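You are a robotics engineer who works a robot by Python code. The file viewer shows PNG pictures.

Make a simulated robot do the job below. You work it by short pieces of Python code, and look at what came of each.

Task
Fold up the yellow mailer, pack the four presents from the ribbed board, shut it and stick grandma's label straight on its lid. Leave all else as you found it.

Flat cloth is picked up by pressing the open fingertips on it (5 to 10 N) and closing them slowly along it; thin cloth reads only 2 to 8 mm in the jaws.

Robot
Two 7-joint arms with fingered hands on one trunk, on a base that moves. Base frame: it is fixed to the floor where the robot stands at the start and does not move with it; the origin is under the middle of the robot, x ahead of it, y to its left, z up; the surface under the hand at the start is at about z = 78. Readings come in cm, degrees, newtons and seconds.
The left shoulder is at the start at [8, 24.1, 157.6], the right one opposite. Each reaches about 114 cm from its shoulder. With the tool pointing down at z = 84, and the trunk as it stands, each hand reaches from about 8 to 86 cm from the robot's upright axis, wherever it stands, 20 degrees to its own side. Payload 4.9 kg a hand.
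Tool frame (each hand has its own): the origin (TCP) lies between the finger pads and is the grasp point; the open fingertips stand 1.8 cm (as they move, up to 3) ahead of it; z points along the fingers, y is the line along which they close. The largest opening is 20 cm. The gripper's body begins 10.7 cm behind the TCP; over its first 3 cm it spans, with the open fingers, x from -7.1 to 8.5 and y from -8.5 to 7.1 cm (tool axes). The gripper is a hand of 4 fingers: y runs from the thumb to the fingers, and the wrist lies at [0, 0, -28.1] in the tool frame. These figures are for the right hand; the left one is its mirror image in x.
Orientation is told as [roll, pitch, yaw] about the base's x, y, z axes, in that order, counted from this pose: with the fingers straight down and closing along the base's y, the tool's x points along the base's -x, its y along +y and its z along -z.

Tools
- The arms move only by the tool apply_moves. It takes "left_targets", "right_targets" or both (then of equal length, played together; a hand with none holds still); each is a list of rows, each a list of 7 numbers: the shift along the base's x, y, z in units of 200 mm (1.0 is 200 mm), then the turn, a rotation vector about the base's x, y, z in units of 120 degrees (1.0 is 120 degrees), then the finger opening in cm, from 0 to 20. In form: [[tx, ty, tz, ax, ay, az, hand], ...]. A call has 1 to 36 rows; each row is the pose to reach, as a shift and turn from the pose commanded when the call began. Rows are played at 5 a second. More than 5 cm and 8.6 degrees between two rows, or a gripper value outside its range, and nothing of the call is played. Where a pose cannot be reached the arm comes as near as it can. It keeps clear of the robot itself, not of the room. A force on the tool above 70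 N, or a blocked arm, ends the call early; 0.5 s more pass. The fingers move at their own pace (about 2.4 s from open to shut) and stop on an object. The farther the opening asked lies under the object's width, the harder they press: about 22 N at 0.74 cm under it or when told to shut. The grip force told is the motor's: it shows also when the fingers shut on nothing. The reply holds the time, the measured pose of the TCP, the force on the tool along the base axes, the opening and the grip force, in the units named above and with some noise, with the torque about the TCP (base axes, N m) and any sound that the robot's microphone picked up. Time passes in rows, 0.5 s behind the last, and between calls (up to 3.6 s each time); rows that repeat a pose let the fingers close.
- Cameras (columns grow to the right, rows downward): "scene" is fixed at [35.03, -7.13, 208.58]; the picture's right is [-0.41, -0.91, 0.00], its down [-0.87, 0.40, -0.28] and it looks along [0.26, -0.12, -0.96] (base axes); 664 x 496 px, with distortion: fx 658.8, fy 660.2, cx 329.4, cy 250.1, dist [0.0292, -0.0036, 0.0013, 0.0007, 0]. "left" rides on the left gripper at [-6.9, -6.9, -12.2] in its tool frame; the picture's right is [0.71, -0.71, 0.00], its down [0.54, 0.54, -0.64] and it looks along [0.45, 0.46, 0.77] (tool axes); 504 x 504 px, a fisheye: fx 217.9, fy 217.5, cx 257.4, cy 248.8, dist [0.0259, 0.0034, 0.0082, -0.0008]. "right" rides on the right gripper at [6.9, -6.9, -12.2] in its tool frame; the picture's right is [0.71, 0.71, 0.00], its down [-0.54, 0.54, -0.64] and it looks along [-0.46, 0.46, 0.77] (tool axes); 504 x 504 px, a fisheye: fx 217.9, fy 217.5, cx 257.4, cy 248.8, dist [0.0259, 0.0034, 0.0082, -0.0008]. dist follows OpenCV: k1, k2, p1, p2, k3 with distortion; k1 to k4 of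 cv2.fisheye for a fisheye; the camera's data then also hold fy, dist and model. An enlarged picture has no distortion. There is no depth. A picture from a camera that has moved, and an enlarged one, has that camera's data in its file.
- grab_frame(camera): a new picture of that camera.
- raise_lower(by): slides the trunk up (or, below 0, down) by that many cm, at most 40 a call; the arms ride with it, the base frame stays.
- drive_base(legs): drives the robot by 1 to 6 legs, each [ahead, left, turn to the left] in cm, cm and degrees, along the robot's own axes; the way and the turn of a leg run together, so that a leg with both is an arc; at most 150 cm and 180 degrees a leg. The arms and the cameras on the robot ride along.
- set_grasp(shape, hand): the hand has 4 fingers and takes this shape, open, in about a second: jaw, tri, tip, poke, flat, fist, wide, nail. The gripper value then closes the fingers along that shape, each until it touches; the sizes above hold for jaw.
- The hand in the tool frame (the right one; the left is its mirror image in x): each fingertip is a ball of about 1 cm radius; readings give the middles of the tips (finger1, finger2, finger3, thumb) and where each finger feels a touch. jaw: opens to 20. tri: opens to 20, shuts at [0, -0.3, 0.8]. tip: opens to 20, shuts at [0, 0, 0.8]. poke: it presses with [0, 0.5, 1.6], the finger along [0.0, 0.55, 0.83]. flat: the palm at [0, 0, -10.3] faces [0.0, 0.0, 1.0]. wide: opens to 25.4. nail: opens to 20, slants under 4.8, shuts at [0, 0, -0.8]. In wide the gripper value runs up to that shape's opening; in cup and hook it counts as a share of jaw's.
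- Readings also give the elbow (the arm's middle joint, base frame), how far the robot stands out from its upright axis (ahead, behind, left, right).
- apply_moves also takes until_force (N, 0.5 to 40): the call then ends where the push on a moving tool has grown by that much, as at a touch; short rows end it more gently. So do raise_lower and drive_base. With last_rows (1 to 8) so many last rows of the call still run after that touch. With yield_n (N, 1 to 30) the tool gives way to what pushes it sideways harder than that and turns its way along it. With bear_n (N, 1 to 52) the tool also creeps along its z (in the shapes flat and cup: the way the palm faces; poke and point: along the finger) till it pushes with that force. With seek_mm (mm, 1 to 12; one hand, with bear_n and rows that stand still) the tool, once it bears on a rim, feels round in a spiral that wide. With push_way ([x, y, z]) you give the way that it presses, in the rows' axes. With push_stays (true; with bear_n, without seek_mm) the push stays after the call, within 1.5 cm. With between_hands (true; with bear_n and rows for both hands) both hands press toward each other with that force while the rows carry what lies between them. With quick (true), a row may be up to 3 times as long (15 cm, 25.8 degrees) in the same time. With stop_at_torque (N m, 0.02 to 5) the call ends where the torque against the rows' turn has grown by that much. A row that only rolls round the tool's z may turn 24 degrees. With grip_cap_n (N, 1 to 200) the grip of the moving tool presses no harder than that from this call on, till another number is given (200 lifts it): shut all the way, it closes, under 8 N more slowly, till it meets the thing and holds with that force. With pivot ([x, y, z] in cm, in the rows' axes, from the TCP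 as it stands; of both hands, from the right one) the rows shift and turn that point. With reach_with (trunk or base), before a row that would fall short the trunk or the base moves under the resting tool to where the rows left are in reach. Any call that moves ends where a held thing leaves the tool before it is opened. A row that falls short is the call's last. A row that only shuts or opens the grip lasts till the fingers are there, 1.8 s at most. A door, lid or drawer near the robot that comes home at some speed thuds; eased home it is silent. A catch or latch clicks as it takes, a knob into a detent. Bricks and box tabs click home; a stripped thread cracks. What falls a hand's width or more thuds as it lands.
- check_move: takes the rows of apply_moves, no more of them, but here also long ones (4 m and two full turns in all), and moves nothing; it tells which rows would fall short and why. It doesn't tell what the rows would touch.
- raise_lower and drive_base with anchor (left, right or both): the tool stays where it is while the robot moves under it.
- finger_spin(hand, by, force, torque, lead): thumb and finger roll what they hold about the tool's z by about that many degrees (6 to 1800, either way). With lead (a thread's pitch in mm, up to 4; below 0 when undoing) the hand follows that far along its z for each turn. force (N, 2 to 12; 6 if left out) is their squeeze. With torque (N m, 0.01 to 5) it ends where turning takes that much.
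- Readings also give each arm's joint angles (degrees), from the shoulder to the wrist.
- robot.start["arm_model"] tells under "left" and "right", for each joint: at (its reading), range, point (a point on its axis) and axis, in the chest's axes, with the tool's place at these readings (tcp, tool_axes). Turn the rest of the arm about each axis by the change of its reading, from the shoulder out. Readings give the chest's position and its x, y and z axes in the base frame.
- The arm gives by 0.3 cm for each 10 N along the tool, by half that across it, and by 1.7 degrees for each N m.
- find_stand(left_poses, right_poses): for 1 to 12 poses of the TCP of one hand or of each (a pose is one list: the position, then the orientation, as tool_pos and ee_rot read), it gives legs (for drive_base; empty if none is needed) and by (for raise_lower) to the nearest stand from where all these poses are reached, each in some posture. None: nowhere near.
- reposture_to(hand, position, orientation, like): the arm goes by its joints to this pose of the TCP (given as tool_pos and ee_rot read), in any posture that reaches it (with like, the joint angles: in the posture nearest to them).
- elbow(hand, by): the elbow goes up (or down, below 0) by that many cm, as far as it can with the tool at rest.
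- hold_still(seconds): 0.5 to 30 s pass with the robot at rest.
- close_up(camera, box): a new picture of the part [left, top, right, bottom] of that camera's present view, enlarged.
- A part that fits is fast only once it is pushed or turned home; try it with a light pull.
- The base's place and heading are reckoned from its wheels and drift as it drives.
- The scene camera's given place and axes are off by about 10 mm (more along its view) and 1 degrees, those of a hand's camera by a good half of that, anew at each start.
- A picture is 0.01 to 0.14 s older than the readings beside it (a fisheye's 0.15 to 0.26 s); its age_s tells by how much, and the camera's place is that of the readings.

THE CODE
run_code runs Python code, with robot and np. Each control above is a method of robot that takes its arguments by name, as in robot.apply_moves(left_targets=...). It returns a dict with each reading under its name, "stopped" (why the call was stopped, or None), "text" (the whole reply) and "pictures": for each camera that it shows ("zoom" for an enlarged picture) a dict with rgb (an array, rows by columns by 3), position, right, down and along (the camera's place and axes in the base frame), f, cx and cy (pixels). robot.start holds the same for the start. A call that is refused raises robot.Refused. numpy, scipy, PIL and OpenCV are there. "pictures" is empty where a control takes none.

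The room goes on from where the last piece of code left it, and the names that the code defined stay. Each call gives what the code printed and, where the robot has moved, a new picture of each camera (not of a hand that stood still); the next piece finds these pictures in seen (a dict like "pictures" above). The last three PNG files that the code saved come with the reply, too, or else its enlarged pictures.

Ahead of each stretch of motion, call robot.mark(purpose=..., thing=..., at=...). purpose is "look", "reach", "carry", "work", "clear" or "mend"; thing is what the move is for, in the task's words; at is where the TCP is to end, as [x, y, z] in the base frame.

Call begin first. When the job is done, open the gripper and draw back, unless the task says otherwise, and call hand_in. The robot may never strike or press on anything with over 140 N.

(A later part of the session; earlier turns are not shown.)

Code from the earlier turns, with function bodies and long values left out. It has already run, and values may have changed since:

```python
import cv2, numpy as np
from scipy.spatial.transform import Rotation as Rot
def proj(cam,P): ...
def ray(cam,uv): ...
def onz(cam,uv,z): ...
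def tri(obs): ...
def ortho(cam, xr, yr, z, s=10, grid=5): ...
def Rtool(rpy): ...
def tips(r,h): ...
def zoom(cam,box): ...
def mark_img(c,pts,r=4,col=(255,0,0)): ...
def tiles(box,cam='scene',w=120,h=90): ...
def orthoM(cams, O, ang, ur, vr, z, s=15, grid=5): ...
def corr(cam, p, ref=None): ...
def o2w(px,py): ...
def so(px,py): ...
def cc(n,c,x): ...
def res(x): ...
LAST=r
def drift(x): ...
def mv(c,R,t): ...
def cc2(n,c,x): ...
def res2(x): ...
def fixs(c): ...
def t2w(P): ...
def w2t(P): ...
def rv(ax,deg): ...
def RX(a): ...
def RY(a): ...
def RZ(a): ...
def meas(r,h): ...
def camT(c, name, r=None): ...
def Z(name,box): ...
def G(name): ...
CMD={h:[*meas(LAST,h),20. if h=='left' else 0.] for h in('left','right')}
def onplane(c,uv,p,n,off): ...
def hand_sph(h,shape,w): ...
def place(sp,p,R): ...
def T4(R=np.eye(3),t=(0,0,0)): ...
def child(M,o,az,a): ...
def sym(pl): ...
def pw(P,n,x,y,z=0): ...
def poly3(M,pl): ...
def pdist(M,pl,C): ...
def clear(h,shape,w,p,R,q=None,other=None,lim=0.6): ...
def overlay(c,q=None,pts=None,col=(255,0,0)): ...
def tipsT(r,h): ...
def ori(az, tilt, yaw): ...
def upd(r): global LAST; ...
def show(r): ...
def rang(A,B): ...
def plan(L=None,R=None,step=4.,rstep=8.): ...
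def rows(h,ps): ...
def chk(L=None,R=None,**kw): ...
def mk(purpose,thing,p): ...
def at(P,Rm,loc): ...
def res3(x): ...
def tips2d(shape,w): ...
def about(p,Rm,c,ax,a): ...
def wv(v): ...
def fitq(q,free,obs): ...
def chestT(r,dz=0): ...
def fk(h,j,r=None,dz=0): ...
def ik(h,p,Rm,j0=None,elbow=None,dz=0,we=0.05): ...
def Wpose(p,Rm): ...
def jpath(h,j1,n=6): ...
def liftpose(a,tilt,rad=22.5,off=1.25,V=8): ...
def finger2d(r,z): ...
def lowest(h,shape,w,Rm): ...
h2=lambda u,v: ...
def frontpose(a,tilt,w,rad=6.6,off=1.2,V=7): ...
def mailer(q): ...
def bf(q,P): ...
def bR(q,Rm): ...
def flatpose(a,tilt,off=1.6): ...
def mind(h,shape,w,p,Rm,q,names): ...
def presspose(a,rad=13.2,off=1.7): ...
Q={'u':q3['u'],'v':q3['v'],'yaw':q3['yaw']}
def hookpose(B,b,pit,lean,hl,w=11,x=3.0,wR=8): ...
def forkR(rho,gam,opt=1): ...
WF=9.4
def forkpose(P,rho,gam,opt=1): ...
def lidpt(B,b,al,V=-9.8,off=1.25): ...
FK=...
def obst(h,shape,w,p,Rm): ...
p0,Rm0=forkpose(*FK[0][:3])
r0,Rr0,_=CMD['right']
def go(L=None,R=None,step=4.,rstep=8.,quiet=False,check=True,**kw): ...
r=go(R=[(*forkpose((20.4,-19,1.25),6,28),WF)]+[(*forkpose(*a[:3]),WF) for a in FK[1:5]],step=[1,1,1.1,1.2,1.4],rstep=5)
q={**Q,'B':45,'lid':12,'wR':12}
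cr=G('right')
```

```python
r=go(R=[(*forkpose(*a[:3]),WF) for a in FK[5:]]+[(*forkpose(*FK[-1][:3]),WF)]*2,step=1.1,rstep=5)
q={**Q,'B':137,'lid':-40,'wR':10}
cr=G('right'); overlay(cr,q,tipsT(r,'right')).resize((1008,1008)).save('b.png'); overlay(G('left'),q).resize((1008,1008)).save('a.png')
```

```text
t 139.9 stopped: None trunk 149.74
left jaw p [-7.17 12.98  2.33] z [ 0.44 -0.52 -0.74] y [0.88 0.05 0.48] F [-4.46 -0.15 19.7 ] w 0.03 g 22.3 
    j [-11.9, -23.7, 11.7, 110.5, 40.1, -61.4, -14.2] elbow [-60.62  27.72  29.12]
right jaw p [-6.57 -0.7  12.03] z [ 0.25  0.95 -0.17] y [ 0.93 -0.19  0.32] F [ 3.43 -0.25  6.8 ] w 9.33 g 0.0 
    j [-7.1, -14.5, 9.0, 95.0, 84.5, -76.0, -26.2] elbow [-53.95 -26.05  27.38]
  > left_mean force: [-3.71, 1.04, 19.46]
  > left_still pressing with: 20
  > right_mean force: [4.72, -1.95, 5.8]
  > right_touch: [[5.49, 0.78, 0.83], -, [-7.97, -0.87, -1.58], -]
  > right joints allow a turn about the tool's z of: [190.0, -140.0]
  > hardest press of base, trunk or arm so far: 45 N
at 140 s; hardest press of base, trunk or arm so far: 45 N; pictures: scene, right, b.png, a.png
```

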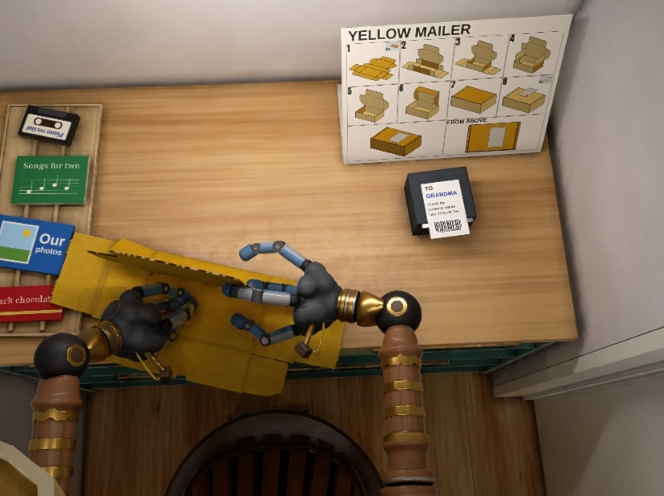

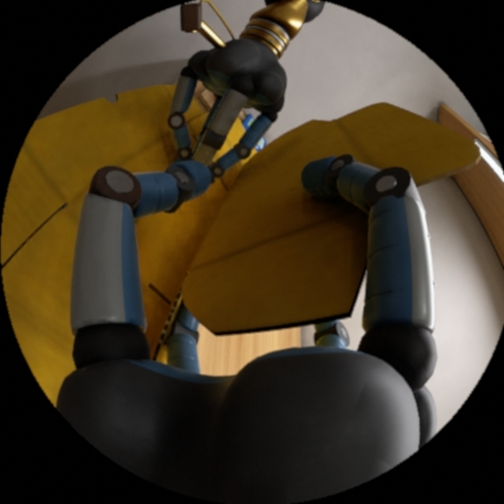

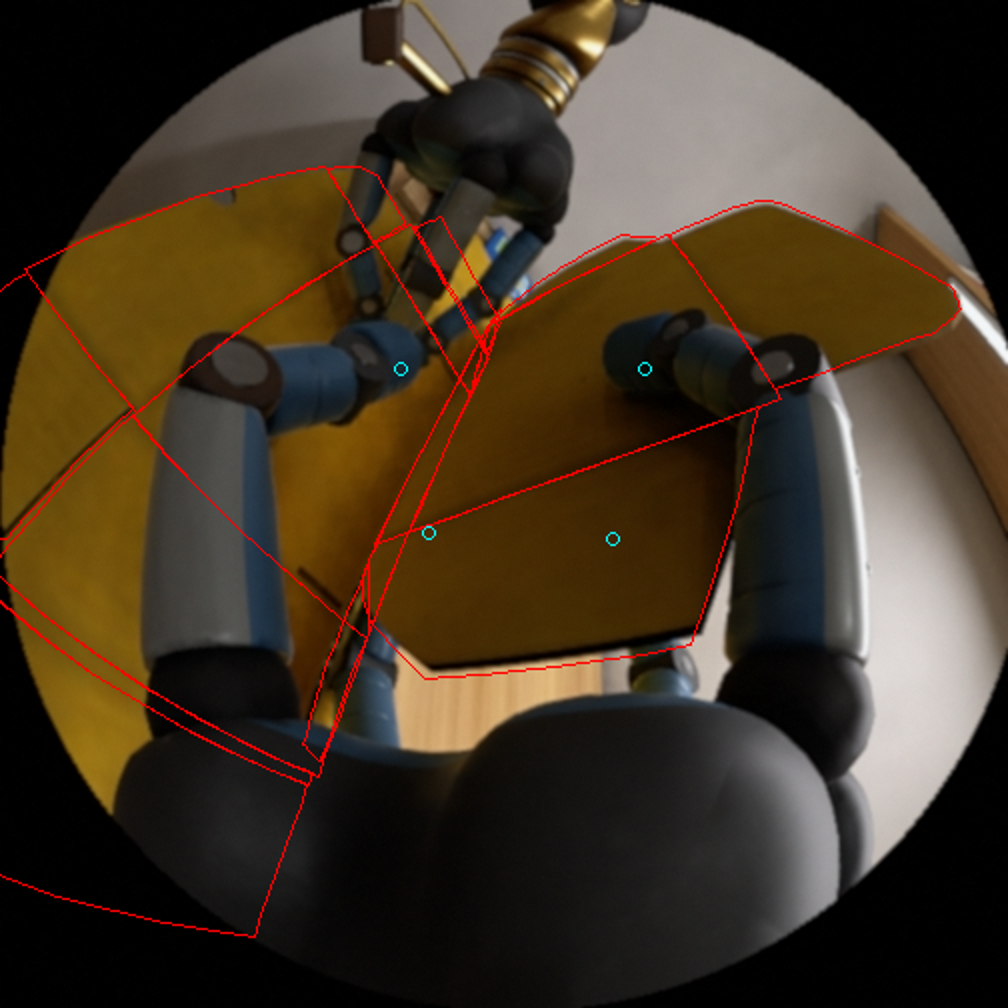

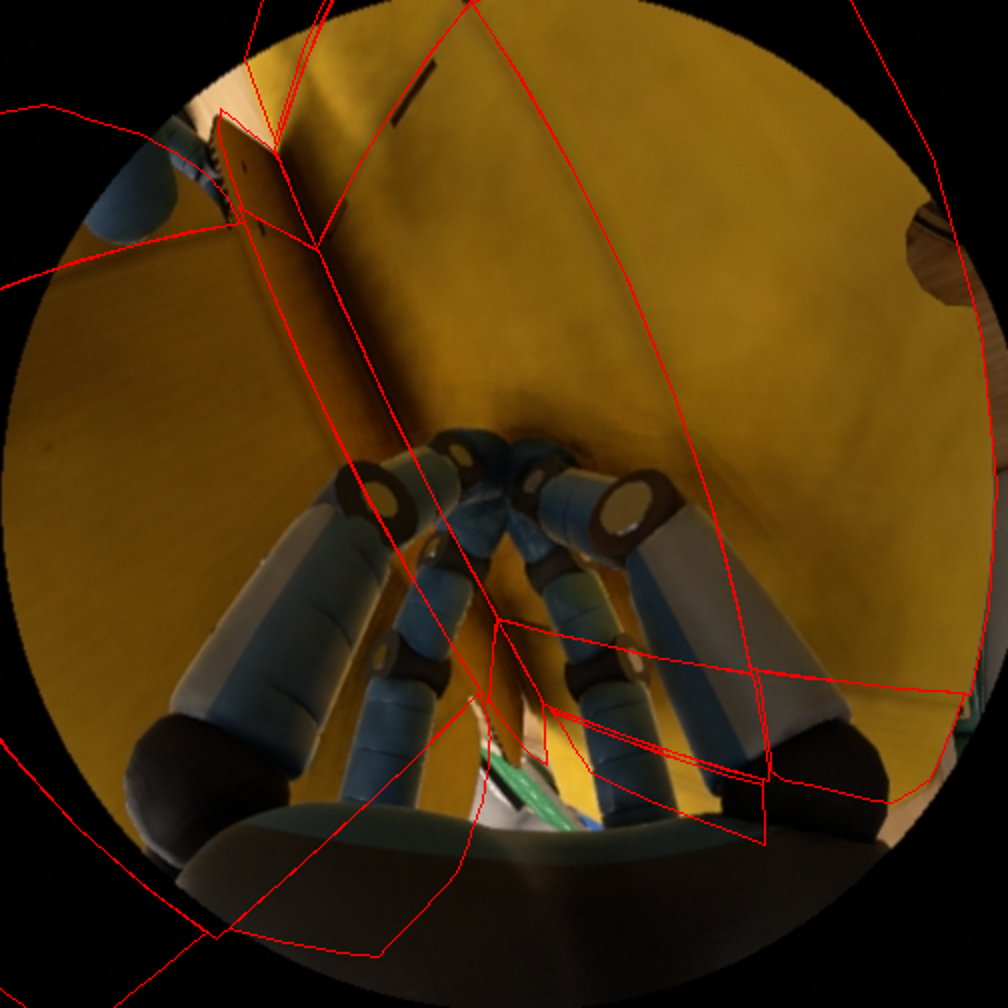

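```python
BK=[(lidpt(118,-26,0.6),60,7),(lidpt(97,-16,0.7),56,7),(lidpt(76,-10,0.9),52,8)]
r=go(R=[(*forkpose(*a),WF) for a in BK]+[(*forkpose(*BK[-1]),WF)]*3,step=1.5,rstep=5)
q={**Q,'B':82,'lid':-12,'wR':10}
cr=G('right'); overlay(cr,q,tipsT(r,'right')).resize((1008,1008)).save('b.png'); zs=Z('scene',[40,130,400,400]); overlay(zs,q).resize((1328,996)).save('a.png')
```

```text
t 142.3 stopped: None trunk 149.74
left jaw p [-7.16 12.98  2.33] z [ 0.44 -0.52 -0.74] y [0.88 0.06 0.48] F [-3.42  0.47 18.9 ] w 0.03 g 21.9 
    j [-11.9, -23.7, 11.8, 110.5, 40.1, -61.4, -14.2] elbow [-60.62  27.72  29.12]
right jaw p [ 1.31 -3.27 13.66] z [ 0.26  0.95 -0.15] y [ 0.96 -0.25  0.1 ] F [ 0.31 -2.14  4.  ] w 9.37 g 0.0 
    j [-5.2, -4.6, 11.9, 87.5, 83.5, -80.7, -11.3] elbow [-46.22 -24.92  26.85]
  > left_mean force: [-3.81, 1.42, 19.12]
  > left_still pressing with: 20
  > right_mean force: [-0.29, -1.28, 4.44]
  > right_touch: [[5.92, 0.03, -8.28], -, -, -]
  > right joints allow a turn about the tool's z of: [180.0, -160.0]
  > hardest press of base, trunk or arm so far: 45 N
at 143 s; hardest press of base, trunk or arm so far: 45 N; pictures: scene, right, b.png, a.png
```

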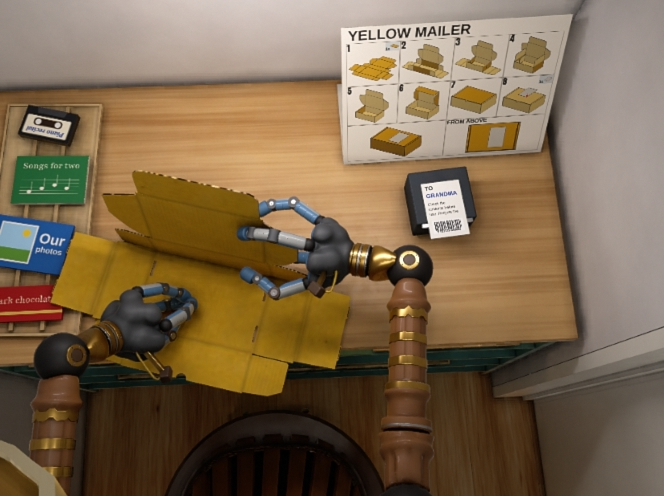

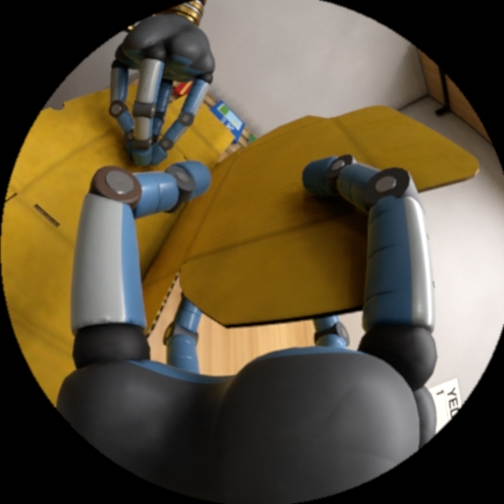

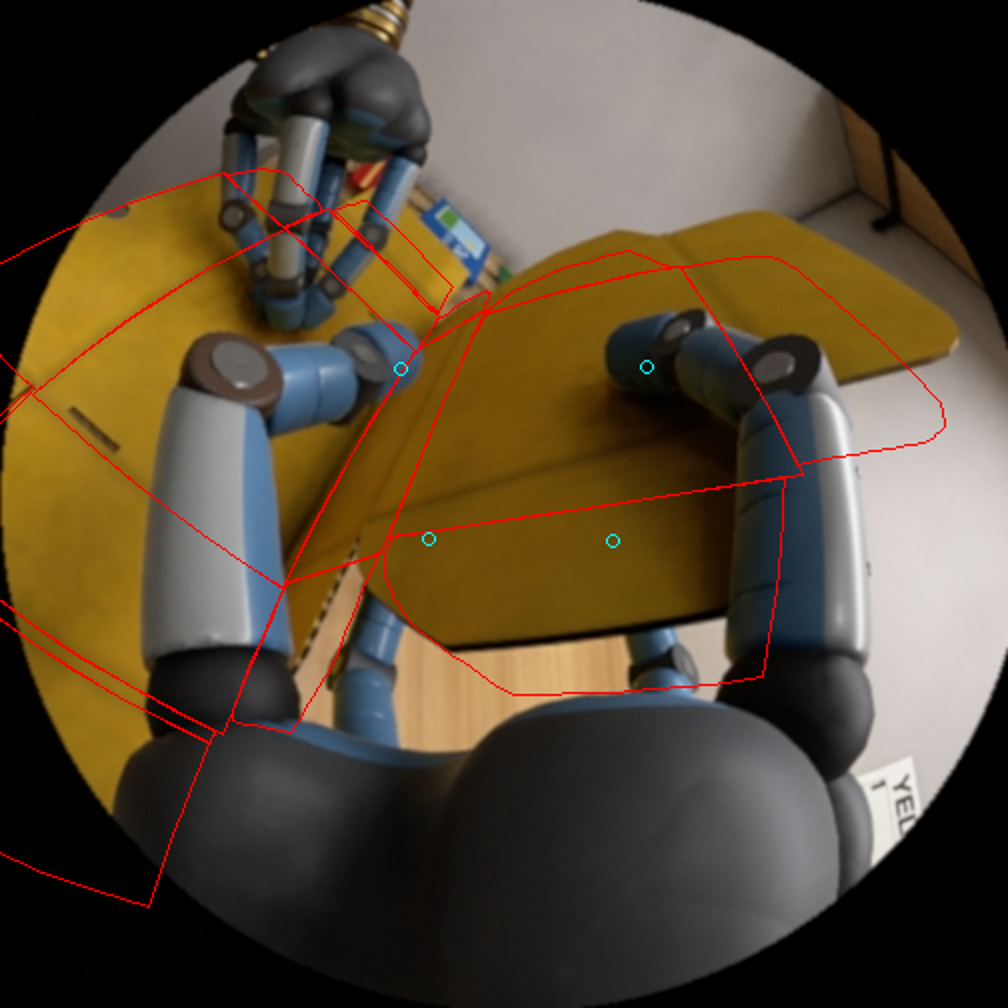

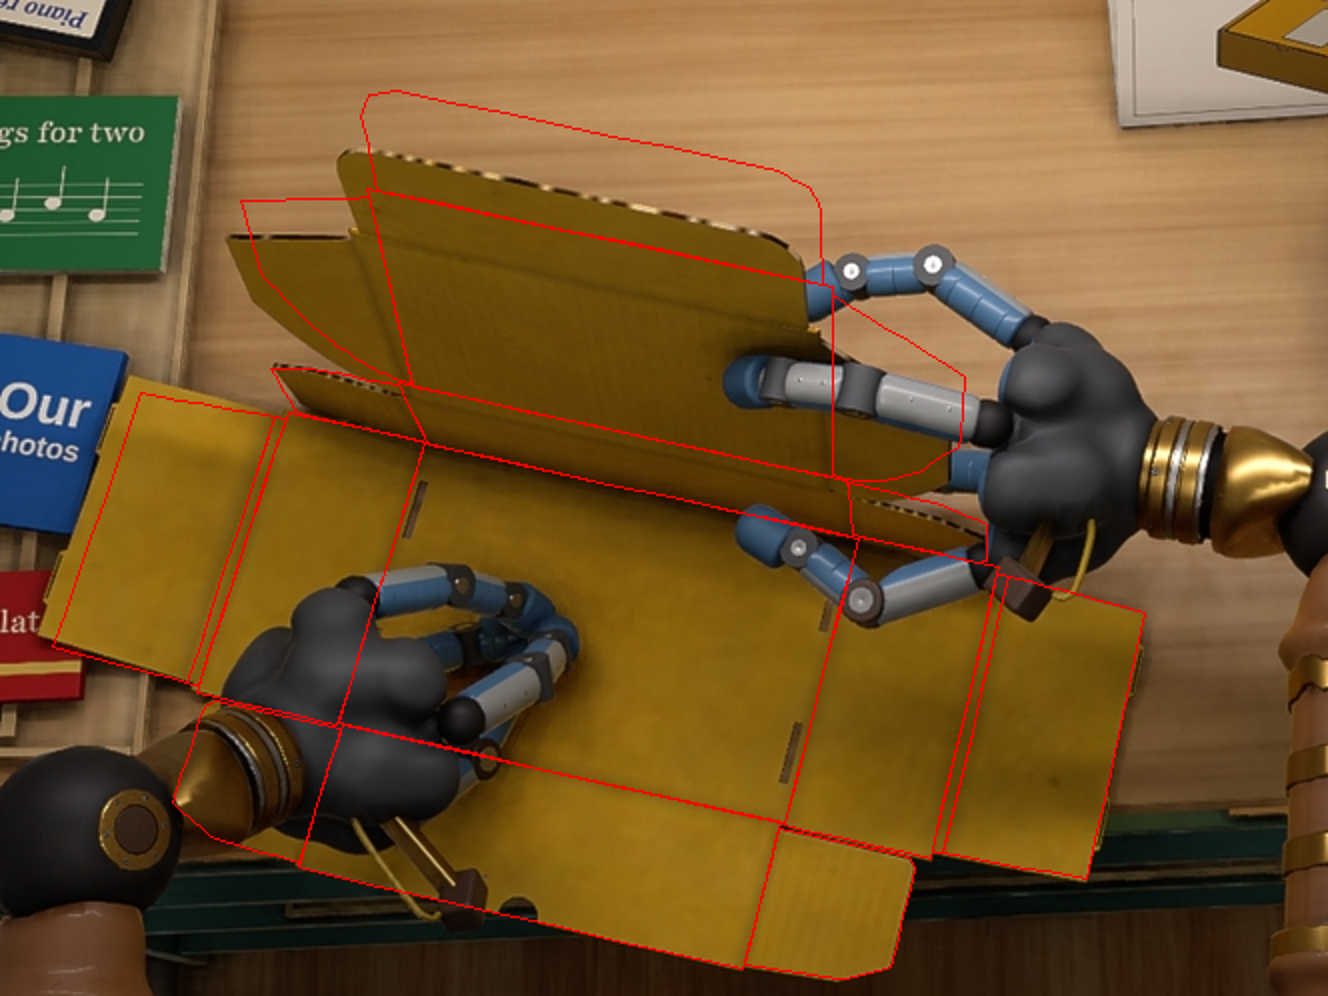

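```python
obs=[(zs,('lid',15.6,11.4),h2(349,229)),(zs,('wL',6.95,-12.5),h2(227,238)),(zs,('tuck',7.3,0),h2(562,190)),(zs,('lid',15.6,-11.4),h2(820,329)),(cr,('B',7.87,-12.2),h2(358,535)),(cr,('wR',6.95,6.8),h2(452,648)),(cr,('wL',6.95,-12.5),h2(618,231))]
q=fitq({**Q,'B':90,'lid':-12,'wR':10},['B','lid','wR','wL','tuck'],obs)
p,Rm=meas(LAST,'right'); print(clear('right','jaw',WF,p,Rm,q,lim=1.5))
for P_,rho,gam in((lidpt(84,-10,1.6),62,4),(lidpt(84,-10,2.2),66,2),(lidpt(82,-10,2.6),68,2)):
    for qq in(q,{**q,'lid':q['lid']+6}):
        p,Rm=forkpose(P_,rho,gam); print(P_,rho,clear('right','jaw',WF,p,Rm,qq,lim=1.0))
```

```text
{'B': 90.99, 'lid': -16.86, 'wR': 15.57, 'wL': -0.31, 'tuck': 3.69} rms 0.57
['lid/f12 0.0', 'wR/f10 -0.3']
[10.42 -9.8   9.05] 62 []
[10.42 -9.8   9.05] 62 ['wR/f10 0.4']
[10.58 -9.8   9.63] 66 []
[10.58 -9.8   9.63] 66 []
[11.04 -9.8   9.91] 68 []
[11.04 -9.8   9.91] 68 []
at 143 s; hardest press of base, trunk or arm so far: 45 N; pictures: none, as the robot has not moved
```

```python
p,Rm=forkpose(lidpt(84,-10,2.2),66,2); vv=bR(Q,np.eye(3))[:,1]
mk('clear','yellow mailer',p-13*vv)
r=go(R=[(p,Rm,WF),(p-6*vv+[0,0,0.3],Rm,WF),(p-13*vv+[0,0,2],Rm,WF)],step=[1,2.5,3],rstep=6)
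cr=G('right'); zs=Z('scene',[40,130,400,400]); q={**q,'B':88,'lid':-10}
overlay(cr,q,tipsT(r,'right')).resize((1008,1008)).save('b.png'); overlay(zs,q).resize((1328,996)).save('a.png')
```

```text
t 145.1 stopped: None trunk 149.73
left jaw p [-7.14 12.98  2.33] z [ 0.44 -0.52 -0.74] y [0.88 0.06 0.48] F [-3.66 -0.27 19.5 ] w 0.03 g 21.7 
    j [-11.9, -23.7, 11.8, 110.5, 40.1, -61.4, -14.2] elbow [-60.62  27.72  29.12]
right jaw p [ -4.12 -15.6   16.88] z [ 0.26  0.96 -0.03] y [ 0.9  -0.23  0.36] F [0.32 1.09 0.4 ] w 9.4 g 0.0 
    j [2.3, -6.7, 21.9, 89.5, 89.5, -98.8, -28.3] elbow [-48.36 -25.71  26.97]
  > left_still pressing with: 20
  > right joints allow a turn about the tool's z of: [200.0, -140.0]
  > hardest press of base, trunk or arm so far: 45 N
at 145 s; hardest press of base, trunk or arm so far: 45 N; pictures: scene, right, b.png, a.png
```

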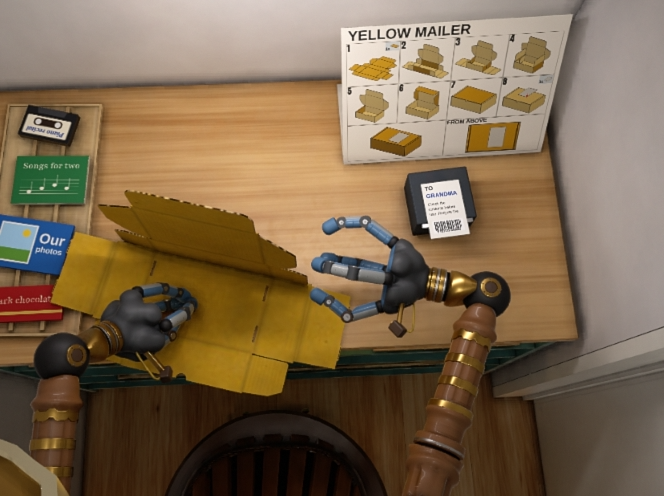

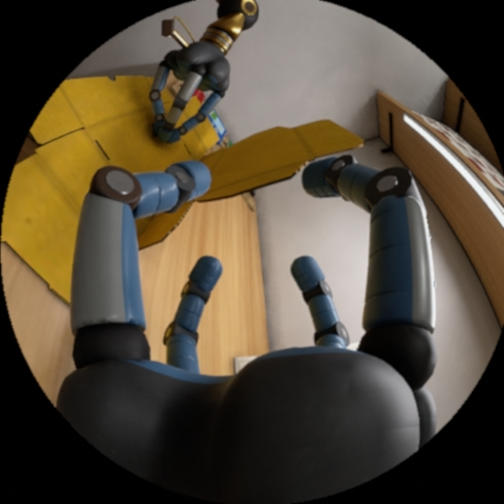

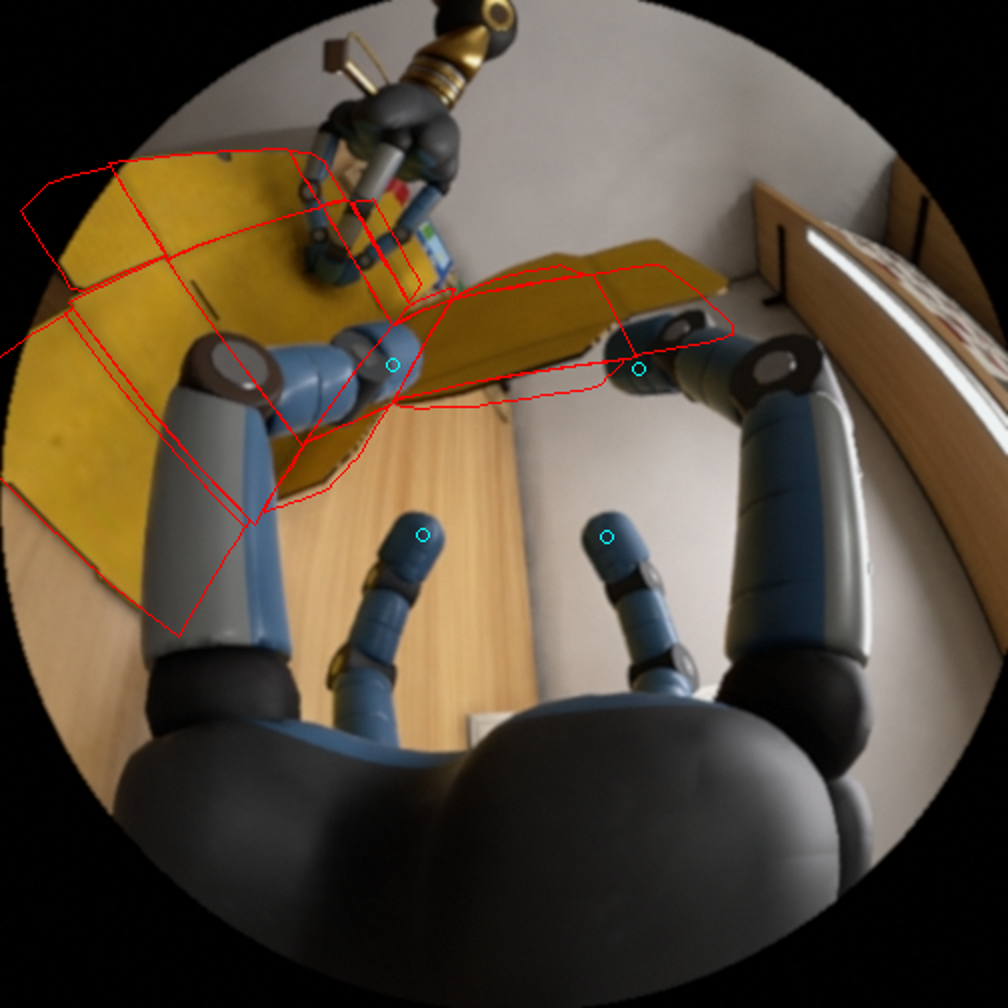

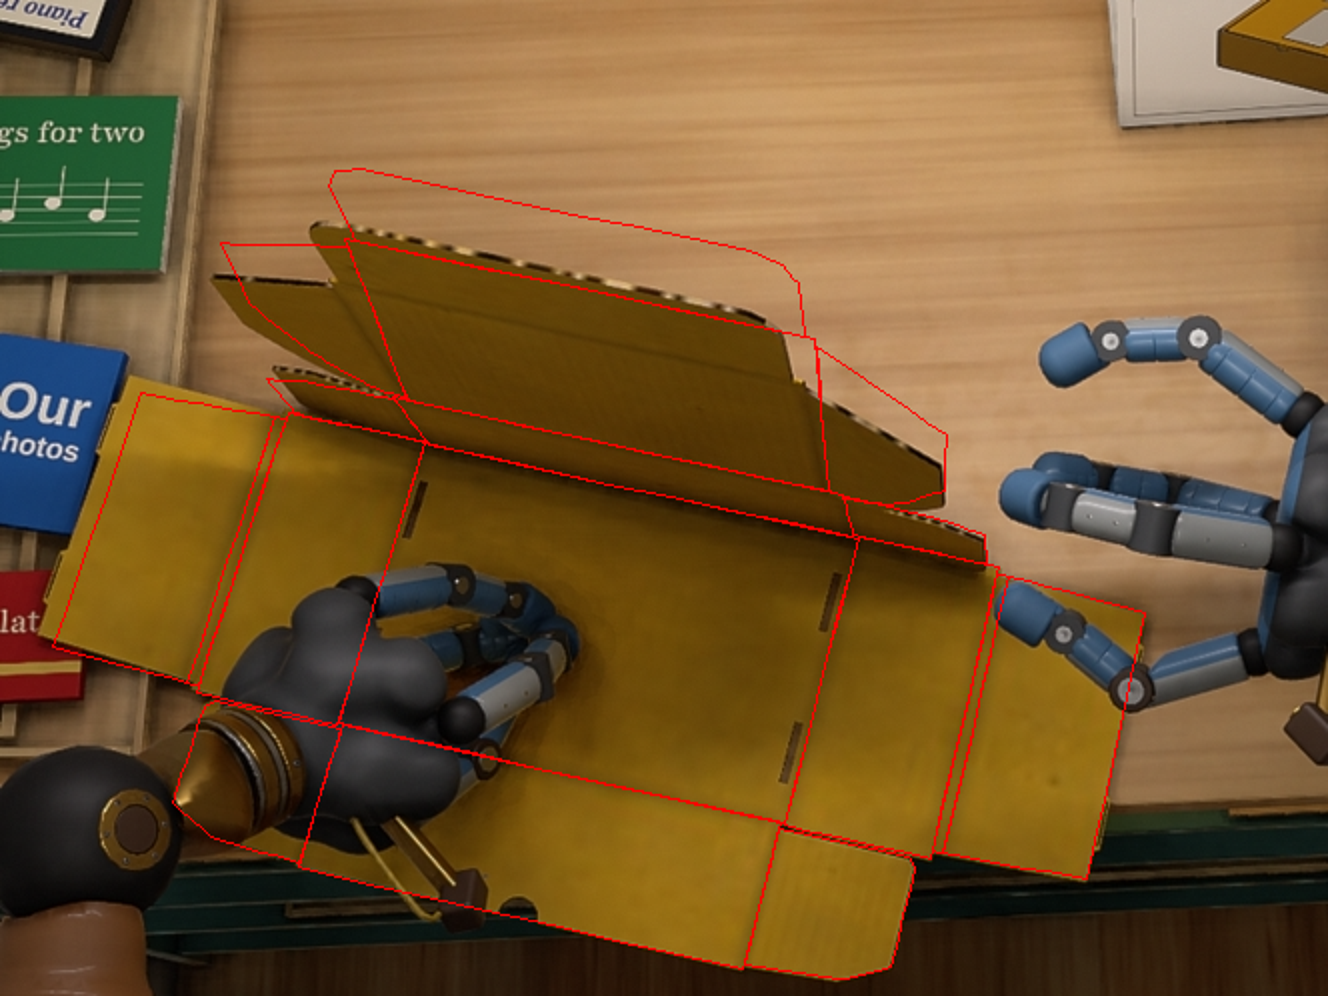

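```python
obs=[(zs,('lid',15.6,11.4),h2(331,276)),(zs,('wL',6.95,-12.5),h2(213,277)),(zs,('tuck',7.3,0),h2(540,268)),(zs,('lid',15.6,-11.4),h2(803,381)),(zs,('wR',6.95,12.5),h2(942,468)),(zs,('eBR',7.55,6.05),h2(984,541)),(zs,('eBL',7.55,-6.05),h2(274,369)),(cr,('B',7.87,-12.2),h2(388,401)),(cr,('wL',6.95,-12.5),h2(566,254)),(cr,('eBR',7.55,6.05),h2(330,472))]
QS=fitq({**Q,'B':89,'lid':-3,'wR':15,'sL':9},['B','lid','wR','wL','tuck','eBR','eBL'],obs)
def frontpose(a,tilt,w,rad=6.6,off=1.2,V=5.5):
    Rm=ori(-12,tilt,-102); c,s=np.cos(np.radians(a)),np.sin(np.radians(a))
    return bf(Q,at(np.array([-7.96,0,0.1])+[-rad*c-off*s,V,rad*s-off*c],Rm,(0,-w/2-1,0.8))),bR(Q,Rm),w
FP=[(0,38,12,6.7,2.2),(15,40,12,6.6,1.7),(35,42,11,6.5,1.3),(55,43,10,6.4,1.2),(75,43,9,6.3,1.2),(95,44,8,6.3,1.2),(115,46,7,6.3,1.2),(132,48,7,6.3,1.2)]
for lean,V,yw in((15,-5.5,45),(20,-5,45),(15,-5.5,-135)):
    RhR=bR(Q,ori(90,lean,yw)); pRh=at(bf(Q,(2.3,V,1.5)),RhR,(0,0,0.8)); oR=('right','jaw',0,pRh,RhR)
    print(lean,yw,clear(*oR,{**QS,'F':132},('left','jaw',0,*meas(LAST,'left')),lim=0.8),rang(RhR,CMD['right'][1]))
    for a in FP[-3:]:
        p,Rm,w=frontpose(*a); print('  ',a[0],clear('left','jaw',w,p,Rm,{**QS,'F':a[0]},oR))
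p,Rm,w=frontpose(*FP[0]); print(p,clear('left','jaw',w,p,Rm,QS,oR,lim=1))
```

```text
{'B': 90.7, 'lid': -6.19, 'wR': 13.6, 'wL': -1.23, 'tuck': 2.93, 'eBR': 1.59, 'eBL': -7.39} rms 2.0
15 45 ['table/f1tip 0.3', 'base/f1tip 0.1', 'base/f2tip 0.5', 'base/f3tip 0.5', 'base/thtip 0.1', 'F/f11 0.1', 'F/f21 0.8', 'B/f31 0.6', 'B/th0 0.4', 'eBR/th0 0.7', 'lid/f31 0.6', 'lid/palm -0.5', 'lid/th0 0.4', 'wR/palm -0.3', 'wR/th0 0.1'] 128.0416264959201
   95 ['F/thtip 0.1']
   115 ['F/thtip 0.1']
   132 ['F/thtip 0.1', 'hand f1tip/f21 2.1']
20 45 ['table/f1tip 0.3', 'base/f1tip 0.1', 'base/f2tip 0.6', 'base/f3tip 0.6', 'base/thtip 0.1', 'F/f11 0.1', 'B/f31 0.6', 'B/th0 0.4', 'eBR/th0 0.7', 'lid/f31 0.6', 'lid/palm -0.6', 'lid/th0 0.5', 'wR/palm -0.5', 'wR/th0 -0.0'] 126.28088245914338
   95 ['F/thtip 0.1']
   115 ['F/thtip 0.1']
   132 ['F/thtip 0.1', 'hand f1tip/f21 2.1']
15 -135 ['table/f2tip 0.3', 'base/f1tip 0.5', 'base/f2tip 0.1', 'base/f3tip 0.1', 'base/thtip 0.5', 'F/f31 0.1', 'F/th1 0.8', 'B/f11 0.6', 'B/f20 0.4', 'eBR/f20 0.7', 'lid/f11 0.6', 'lid/f20 0.4', 'lid/palm -0.5', 'wR/f20 0.1', 'wR/palm -0.3'] 95.29162023436184
   95 ['F/thtip 0.1']
   115 ['F/thtip 0.1']
   132 ['F/thtip 0.1', 'hand f21/cam 2.0']
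[-14.34  15.96   2.84] ['table/thtip 1.0', 'F/th2 -0.6']
at 145 s; hardest press of base, trunk or arm so far: 45 N; pictures: none, as the robot has not moved
```

```python
RhR=bR(Q,ori(90,15,45)); pRh=at(bf(Q,(2.2,-5.5,1.75)),RhR,(0,0,0.8)); oLn=('left','jaw',0,*meas(LAST,'left'))
r0,Rr0,_=CMD['right']
def slerp(A,B,s): return Rot.from_rotvec(s*Rot.from_matrix(B@A.T).as_rotvec()).as_matrix()@A
Rw=[(bf(Q,(0,-22,15)),slerp(Rr0,RhR,0.35),5),(bf(Q,(-2,-13,11)),slerp(Rr0,RhR,0.75),1),(bf(Q,(0,-6.5,5)),RhR,0),(pRh+[0,0,0.6],RhR,0),(pRh,RhR,0)]
pl=plan(None,Rw,step=2)
for p,Rm,w in pl['right']:
    c=clear('right','jaw',w,p,Rm,QS,oLn,lim=1.0)
    if c: print(p,c)
chk(R=Rw)
```

```text
[-11.57  -6.86  12.71] ['wR/f31 -0.4']
[-11.51  -5.54  12.14] ['wR/f30 -0.8']
[-11.46  -4.22  11.57] ['wR/f30 -0.8', 'wR/palm -0.3']
[-11.4   -2.91  11.  ] ['wR/f30 0.5', 'wR/palm -0.5']
[-10.67  -1.76   9.8 ] ['wR/palm -0.2']
[-9.95 -0.61  8.6 ] ['wR/palm 0.1']
[-9.22  0.55  7.4 ] ['wR/palm 0.7']
[-6.61  2.94  4.06] ['lid/palm 0.8', 'wR/palm 0.9', 'hand f21/f11 2.9']
[-5.45  3.04  3.12] ['base/f1tip 1.0', 'base/thtip 1.0', 'B/f31 0.9', 'B/th0 0.7', 'lid/f31 0.8', 'lid/palm -0.3', 'lid/th0 0.6', 'wR/palm -0.1', 'wR/th0 0.3', 'hand f21/f11 2.9']
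[-5.45  3.04  2.52] ['table/f1tip 0.6', 'base/f1tip 0.4', 'base/f2tip 0.8', 'base/f3tip 0.8', 'base/thtip 0.4', 'B/f31 0.7', 'B/th0 0.6', 'eBR/th0 0.8', 'lid/f31 0.7', 'lid/palm -0.4', 'lid/th0 0.5', 'wR/palm -0.2', 'wR/th0 0.2', 'hand f21/f11 2.9']
every row is in reach
right fingertips at the last pose, as now bent (base frame): [[62.8, -2.4, 78.7], [67.4, 3.8, 80.7], [73.9, -1.0, 80.7], [69.2, -7.3, 78.6]]
at 145 s; hardest press of base, trunk or arm so far: 45 N; pictures: scene
```

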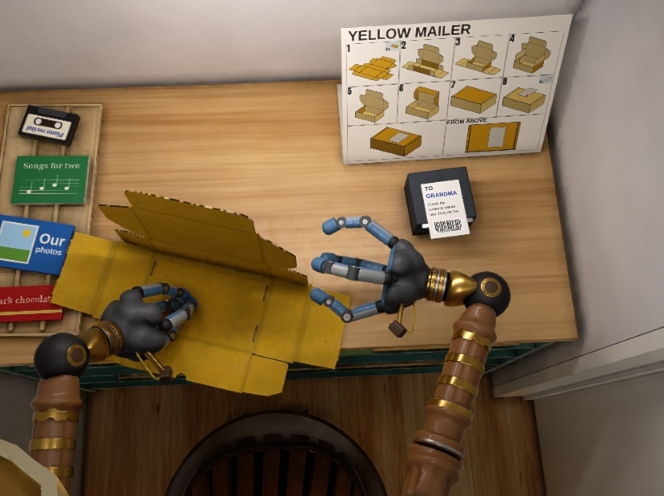

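```python
Rw=[(bf(Q,(-2.5,-23,15)),slerp(Rr0,RhR,0.35),5),(bf(Q,(-5.5,-14,11)),slerp(Rr0,RhR,0.75),1),(bf(Q,(-2.5,-7,5.5)),RhR,0),(pRh+[0,0,0.6],RhR,0),(pRh,RhR,0)]
pl=plan(None,Rw,step=2)
bad=[(p,c) for p,Rm,w in pl['right'][:-4] for c in [clear('right','jaw',w,p,Rm,QS,oLn,lim=1.0)] if c]; print(bad)
mk('reach','yellow mailer',pRh)
r=go(R=Rw,step=[3,3,3,1.8,0.6],quiet=True)
p=CMD['right'][0].copy()
r=go(R=[(p,RhR,0)]*4,bear_n=18,push_way=[0,0,-1],push_stays=True,quiet=True)
l0,Rl0,_=CMD['left']; p0,Rl,w0=frontpose(*FP[0]); uu=bR(Q,np.eye(3))[:,0]
Lw=[(l0+[-1,0.6,2.5],Rl0,1),(p0-2.8*uu+[0,0,6],slerp(Rl0,Rl,.7),9),(p0-3.4*uu+[0,0,2.5],Rl,12),(p0-3.1*uu+[0,0,0.2],Rl,12),(p0-0.3*uu,Rl,12)]
r=go(L=Lw,step=[2,1.8,1.8,1.5,1.2])
overlay(G('left'),QS,tipsT(r,'left')).resize((1008,1008)).save('a.png')
```

```text
[]
t 154.6 stopped: None trunk 149.66
left jaw p [-15.31  16.03   4.41] z [ 0.5  -0.24 -0.83] y [ 0.75 -0.36  0.56] F [-12.42  -9.66  52.3 ] w 13.24 g 0.0 
    j [-11.9, -36.9, 3.9, 124.3, 13.7, -55.4, -20.5] elbow [-69.81  28.84  33.49]
right jaw p [-5.41  3.16  3.37] z [ 0.07  0.26 -0.96] y [-0.51  0.84  0.19] F [-4.21  1.13 24.9 ] w 0.0 g 21.5 
    j [-29.4, -1.1, 2.1, 101.4, 11.3, -89.9, -91.8] elbow [-43.99 -22.9   26.96]
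  > left_touch: [-, -, [6.97, -0.57, 1.94], [0.48, -6.91, 1.53]]
  > right_still pressing with: 18
  > left joints allow a turn about the tool's z of: [250.0, -50.0]
  > hardest press of base, trunk or arm so far: 45 N
at 155 s; hardest press of base, trunk or arm so far: 45 N; pictures: scene, right, left, a.png
```

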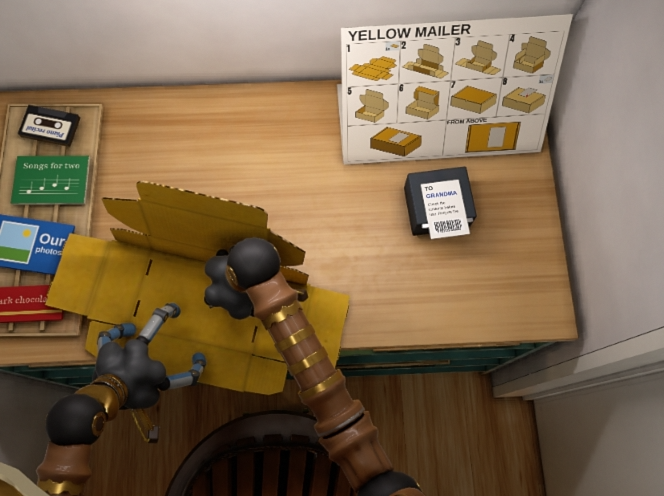

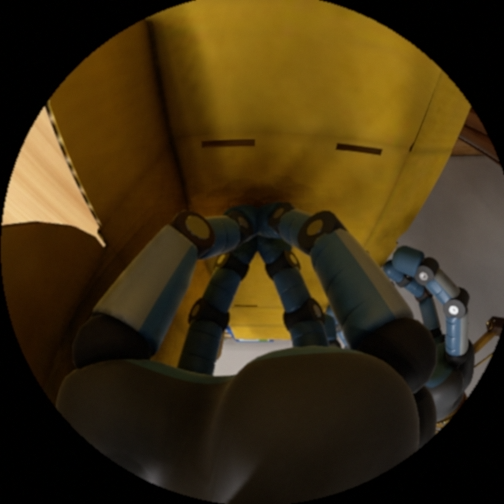

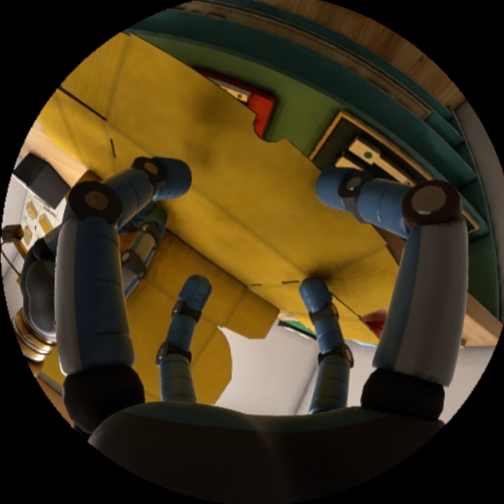

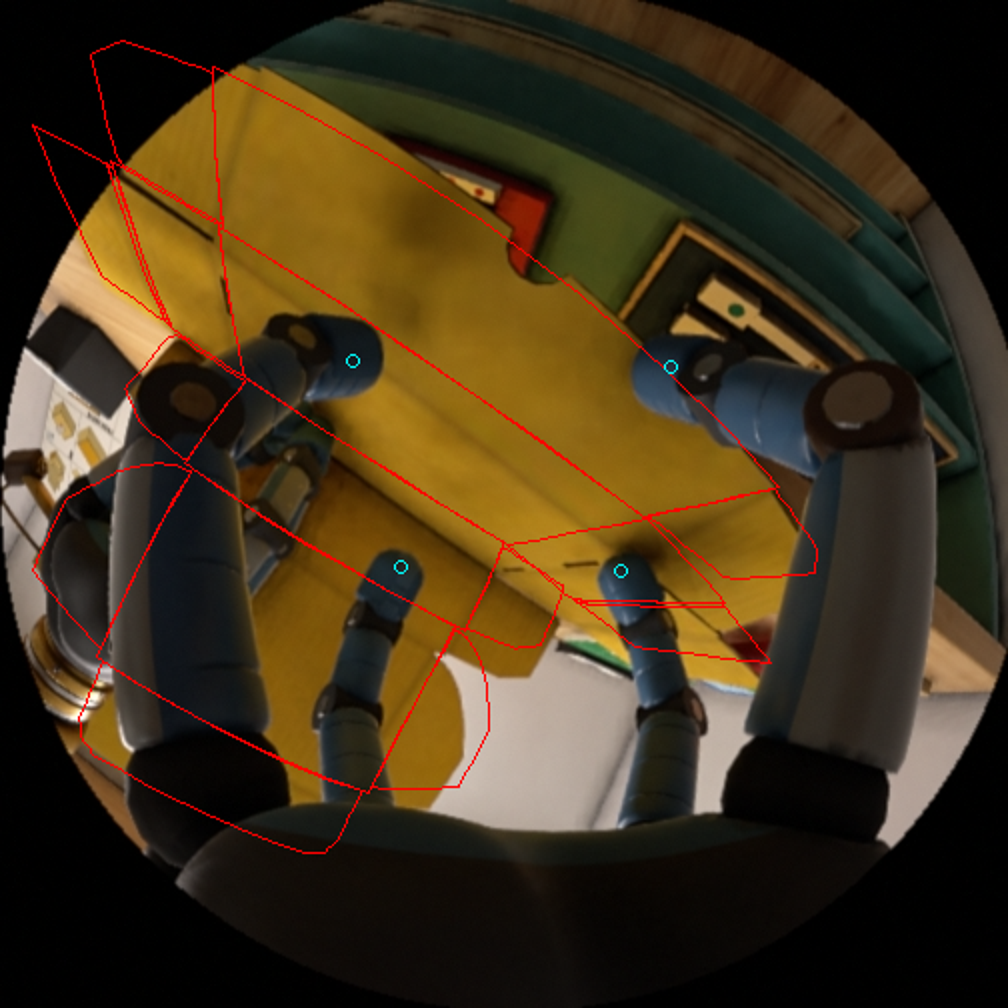

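```python
p,Rm=meas(LAST,'left')
mk('mend','yellow mailer',p0-3.6*uu+[0,0,4])
r=go(L=[(p+[0,0,1.5],Rl,12),(p0-3.8*uu+[0,0,4],Rl,12)],step=1.5)
cl=G('left'); overlay(cl,QS,tipsT(r,'left')).resize((1008,1008)).save('a.png'); zs=Z('scene',[40,160,400,430]); overlay(zs,QS).resize((1328,996)).save('b.png')
```

```text
t 156.6 stopped: None trunk 149.77
left jaw p [-17.83  17.14   6.38] z [ 0.59 -0.32 -0.75] y [ 0.65 -0.36  0.67] F [-0.86 -0.55  0.9 ] w 12.06 g 0.1 
    j [-16.2, -44.9, 7.9, 126.5, 23.7, -43.0, -27.6] elbow [-74.02  32.28  37.21]
right jaw p [-5.07  3.12  2.53] z [ 0.07  0.25 -0.96] y [-0.51  0.84  0.18] F [-2.1  -0.94 18.2 ] w 0.0 g 21.8 
    j [-29.3, -1.3, 2.1, 100.7, 11.2, -88.9, -92.0] elbow [-44.24 -22.69  27.  ]
  > right_still pressing with: 18
  > left joints allow a turn about the tool's z of: [260.0, -60.0]
  > hardest press of base, trunk or arm so far: 45 N
at 157 s; hardest press of base, trunk or arm so far: 45 N; pictures: scene, right, left, a.png, b.png
```

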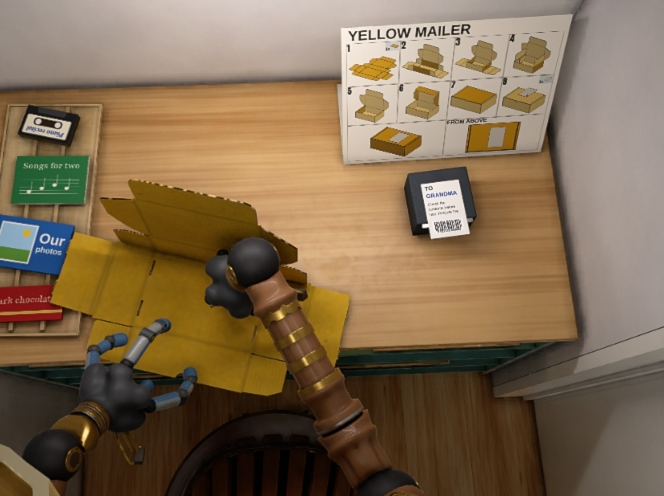

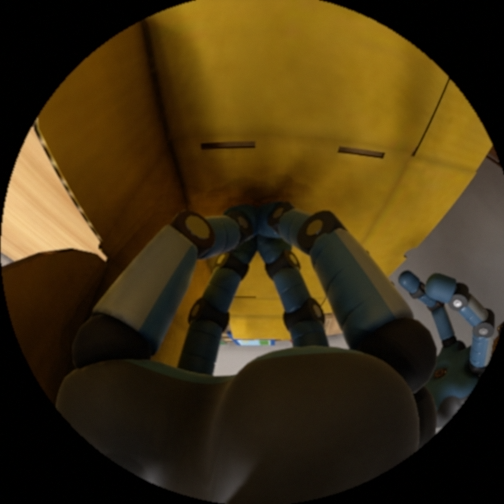

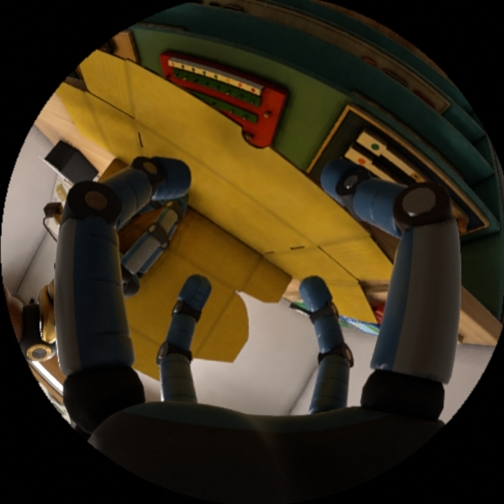

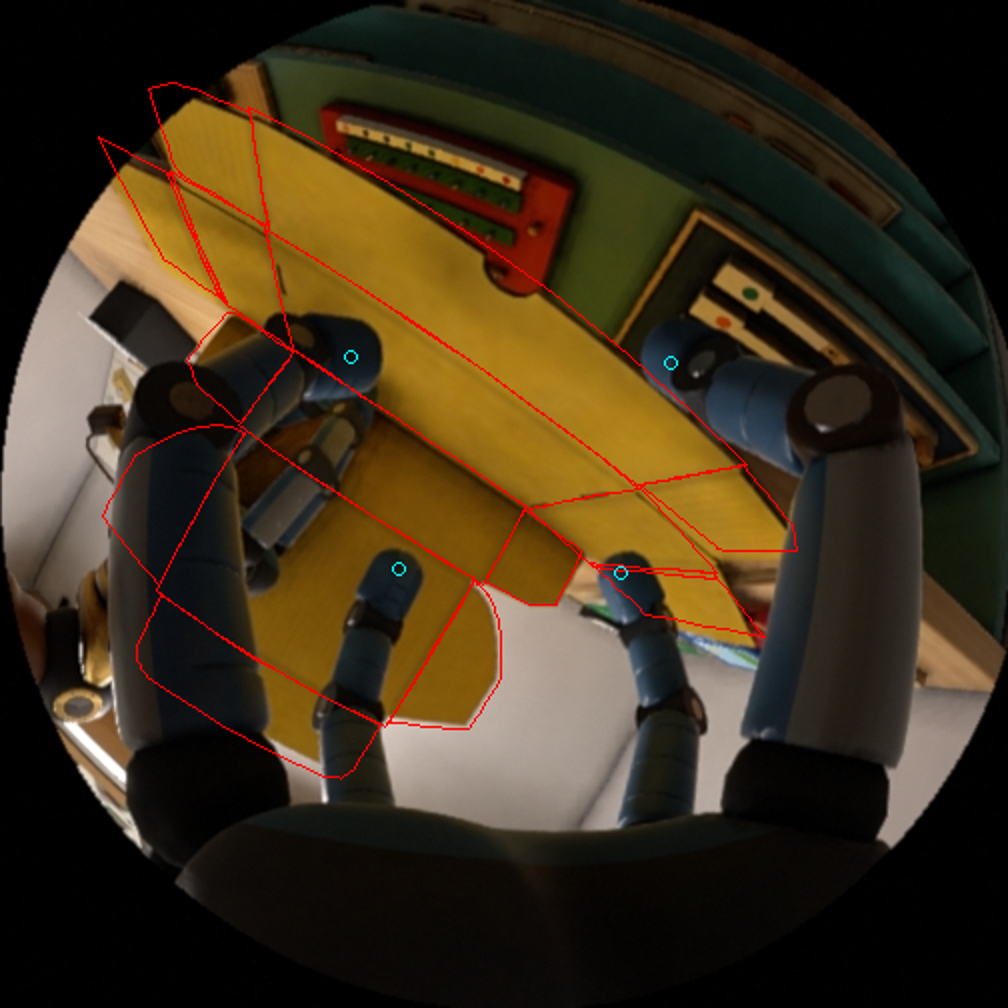

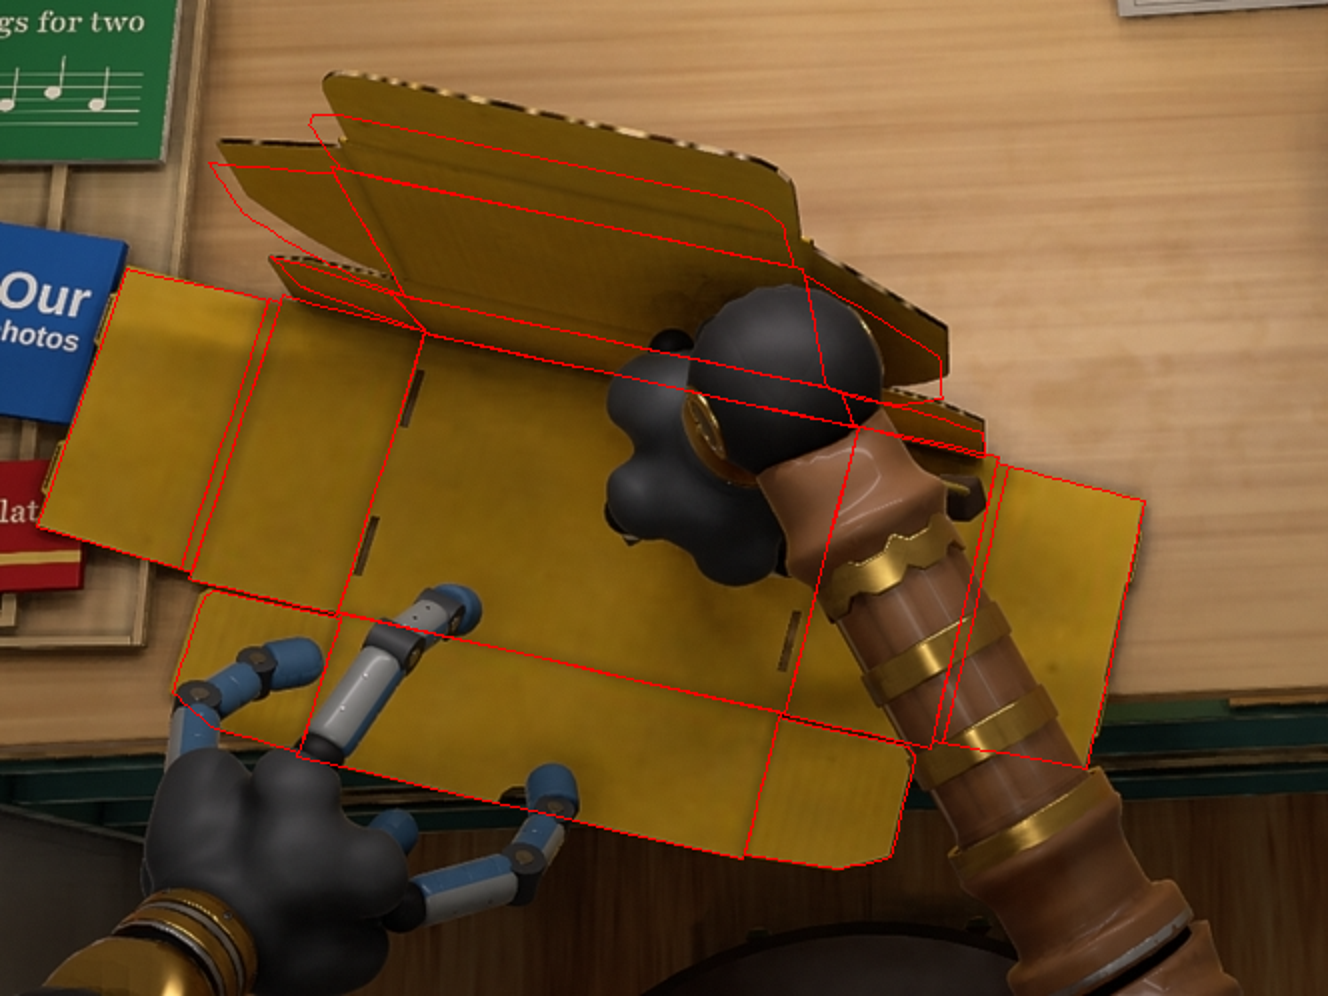

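```python
r=go(L=[(p0-3.7*uu+[0,0,0.3],Rl,12),(p0-0.6*uu,Rl,12)],step=[1,0.8],until_force=3)
print(tipsT(r,'left'))
cl=G('left'); overlay(cl,QS,tipsT(r,'left')).resize((1008,1008)).save('a.png')
```

```text
t 159.6 stopped: None trunk 149.76
left jaw p [-14.85  16.21   2.86] z [ 0.55 -0.28 -0.79] y [ 0.7  -0.35  0.62] F [ 0.39  0.37 -0.2 ] w 12.06 g 0.1 
    j [-13.8, -38.2, 5.5, 121.1, 18.4, -47.3, -24.5] elbow [-70.35  30.26  33.9 ]
right jaw p [-5.07  3.11  2.52] z [ 0.07  0.25 -0.96] y [-0.51  0.84  0.18] F [-1.82 -0.83 18.5 ] w 0.0 g 22.2 
    j [-29.3, -1.3, 2.1, 100.7, 11.2, -89.0, -92.0] elbow [-43.84 -22.96  26.94]
  > right_still pressing with: 18
  > left joints allow a turn about the tool's z of: [250.0, -50.0]
  > hardest press of base, trunk or arm so far: 45 N
[[-17.53   9.73   2.17]
 [ -9.46  13.5    6.36]
 [-11.32  22.21   2.2 ]
 [-19.21  18.44  -2.14]]
at 160 s; hardest press of base, trunk or arm so far: 45 N; pictures: scene, left, a.png
```

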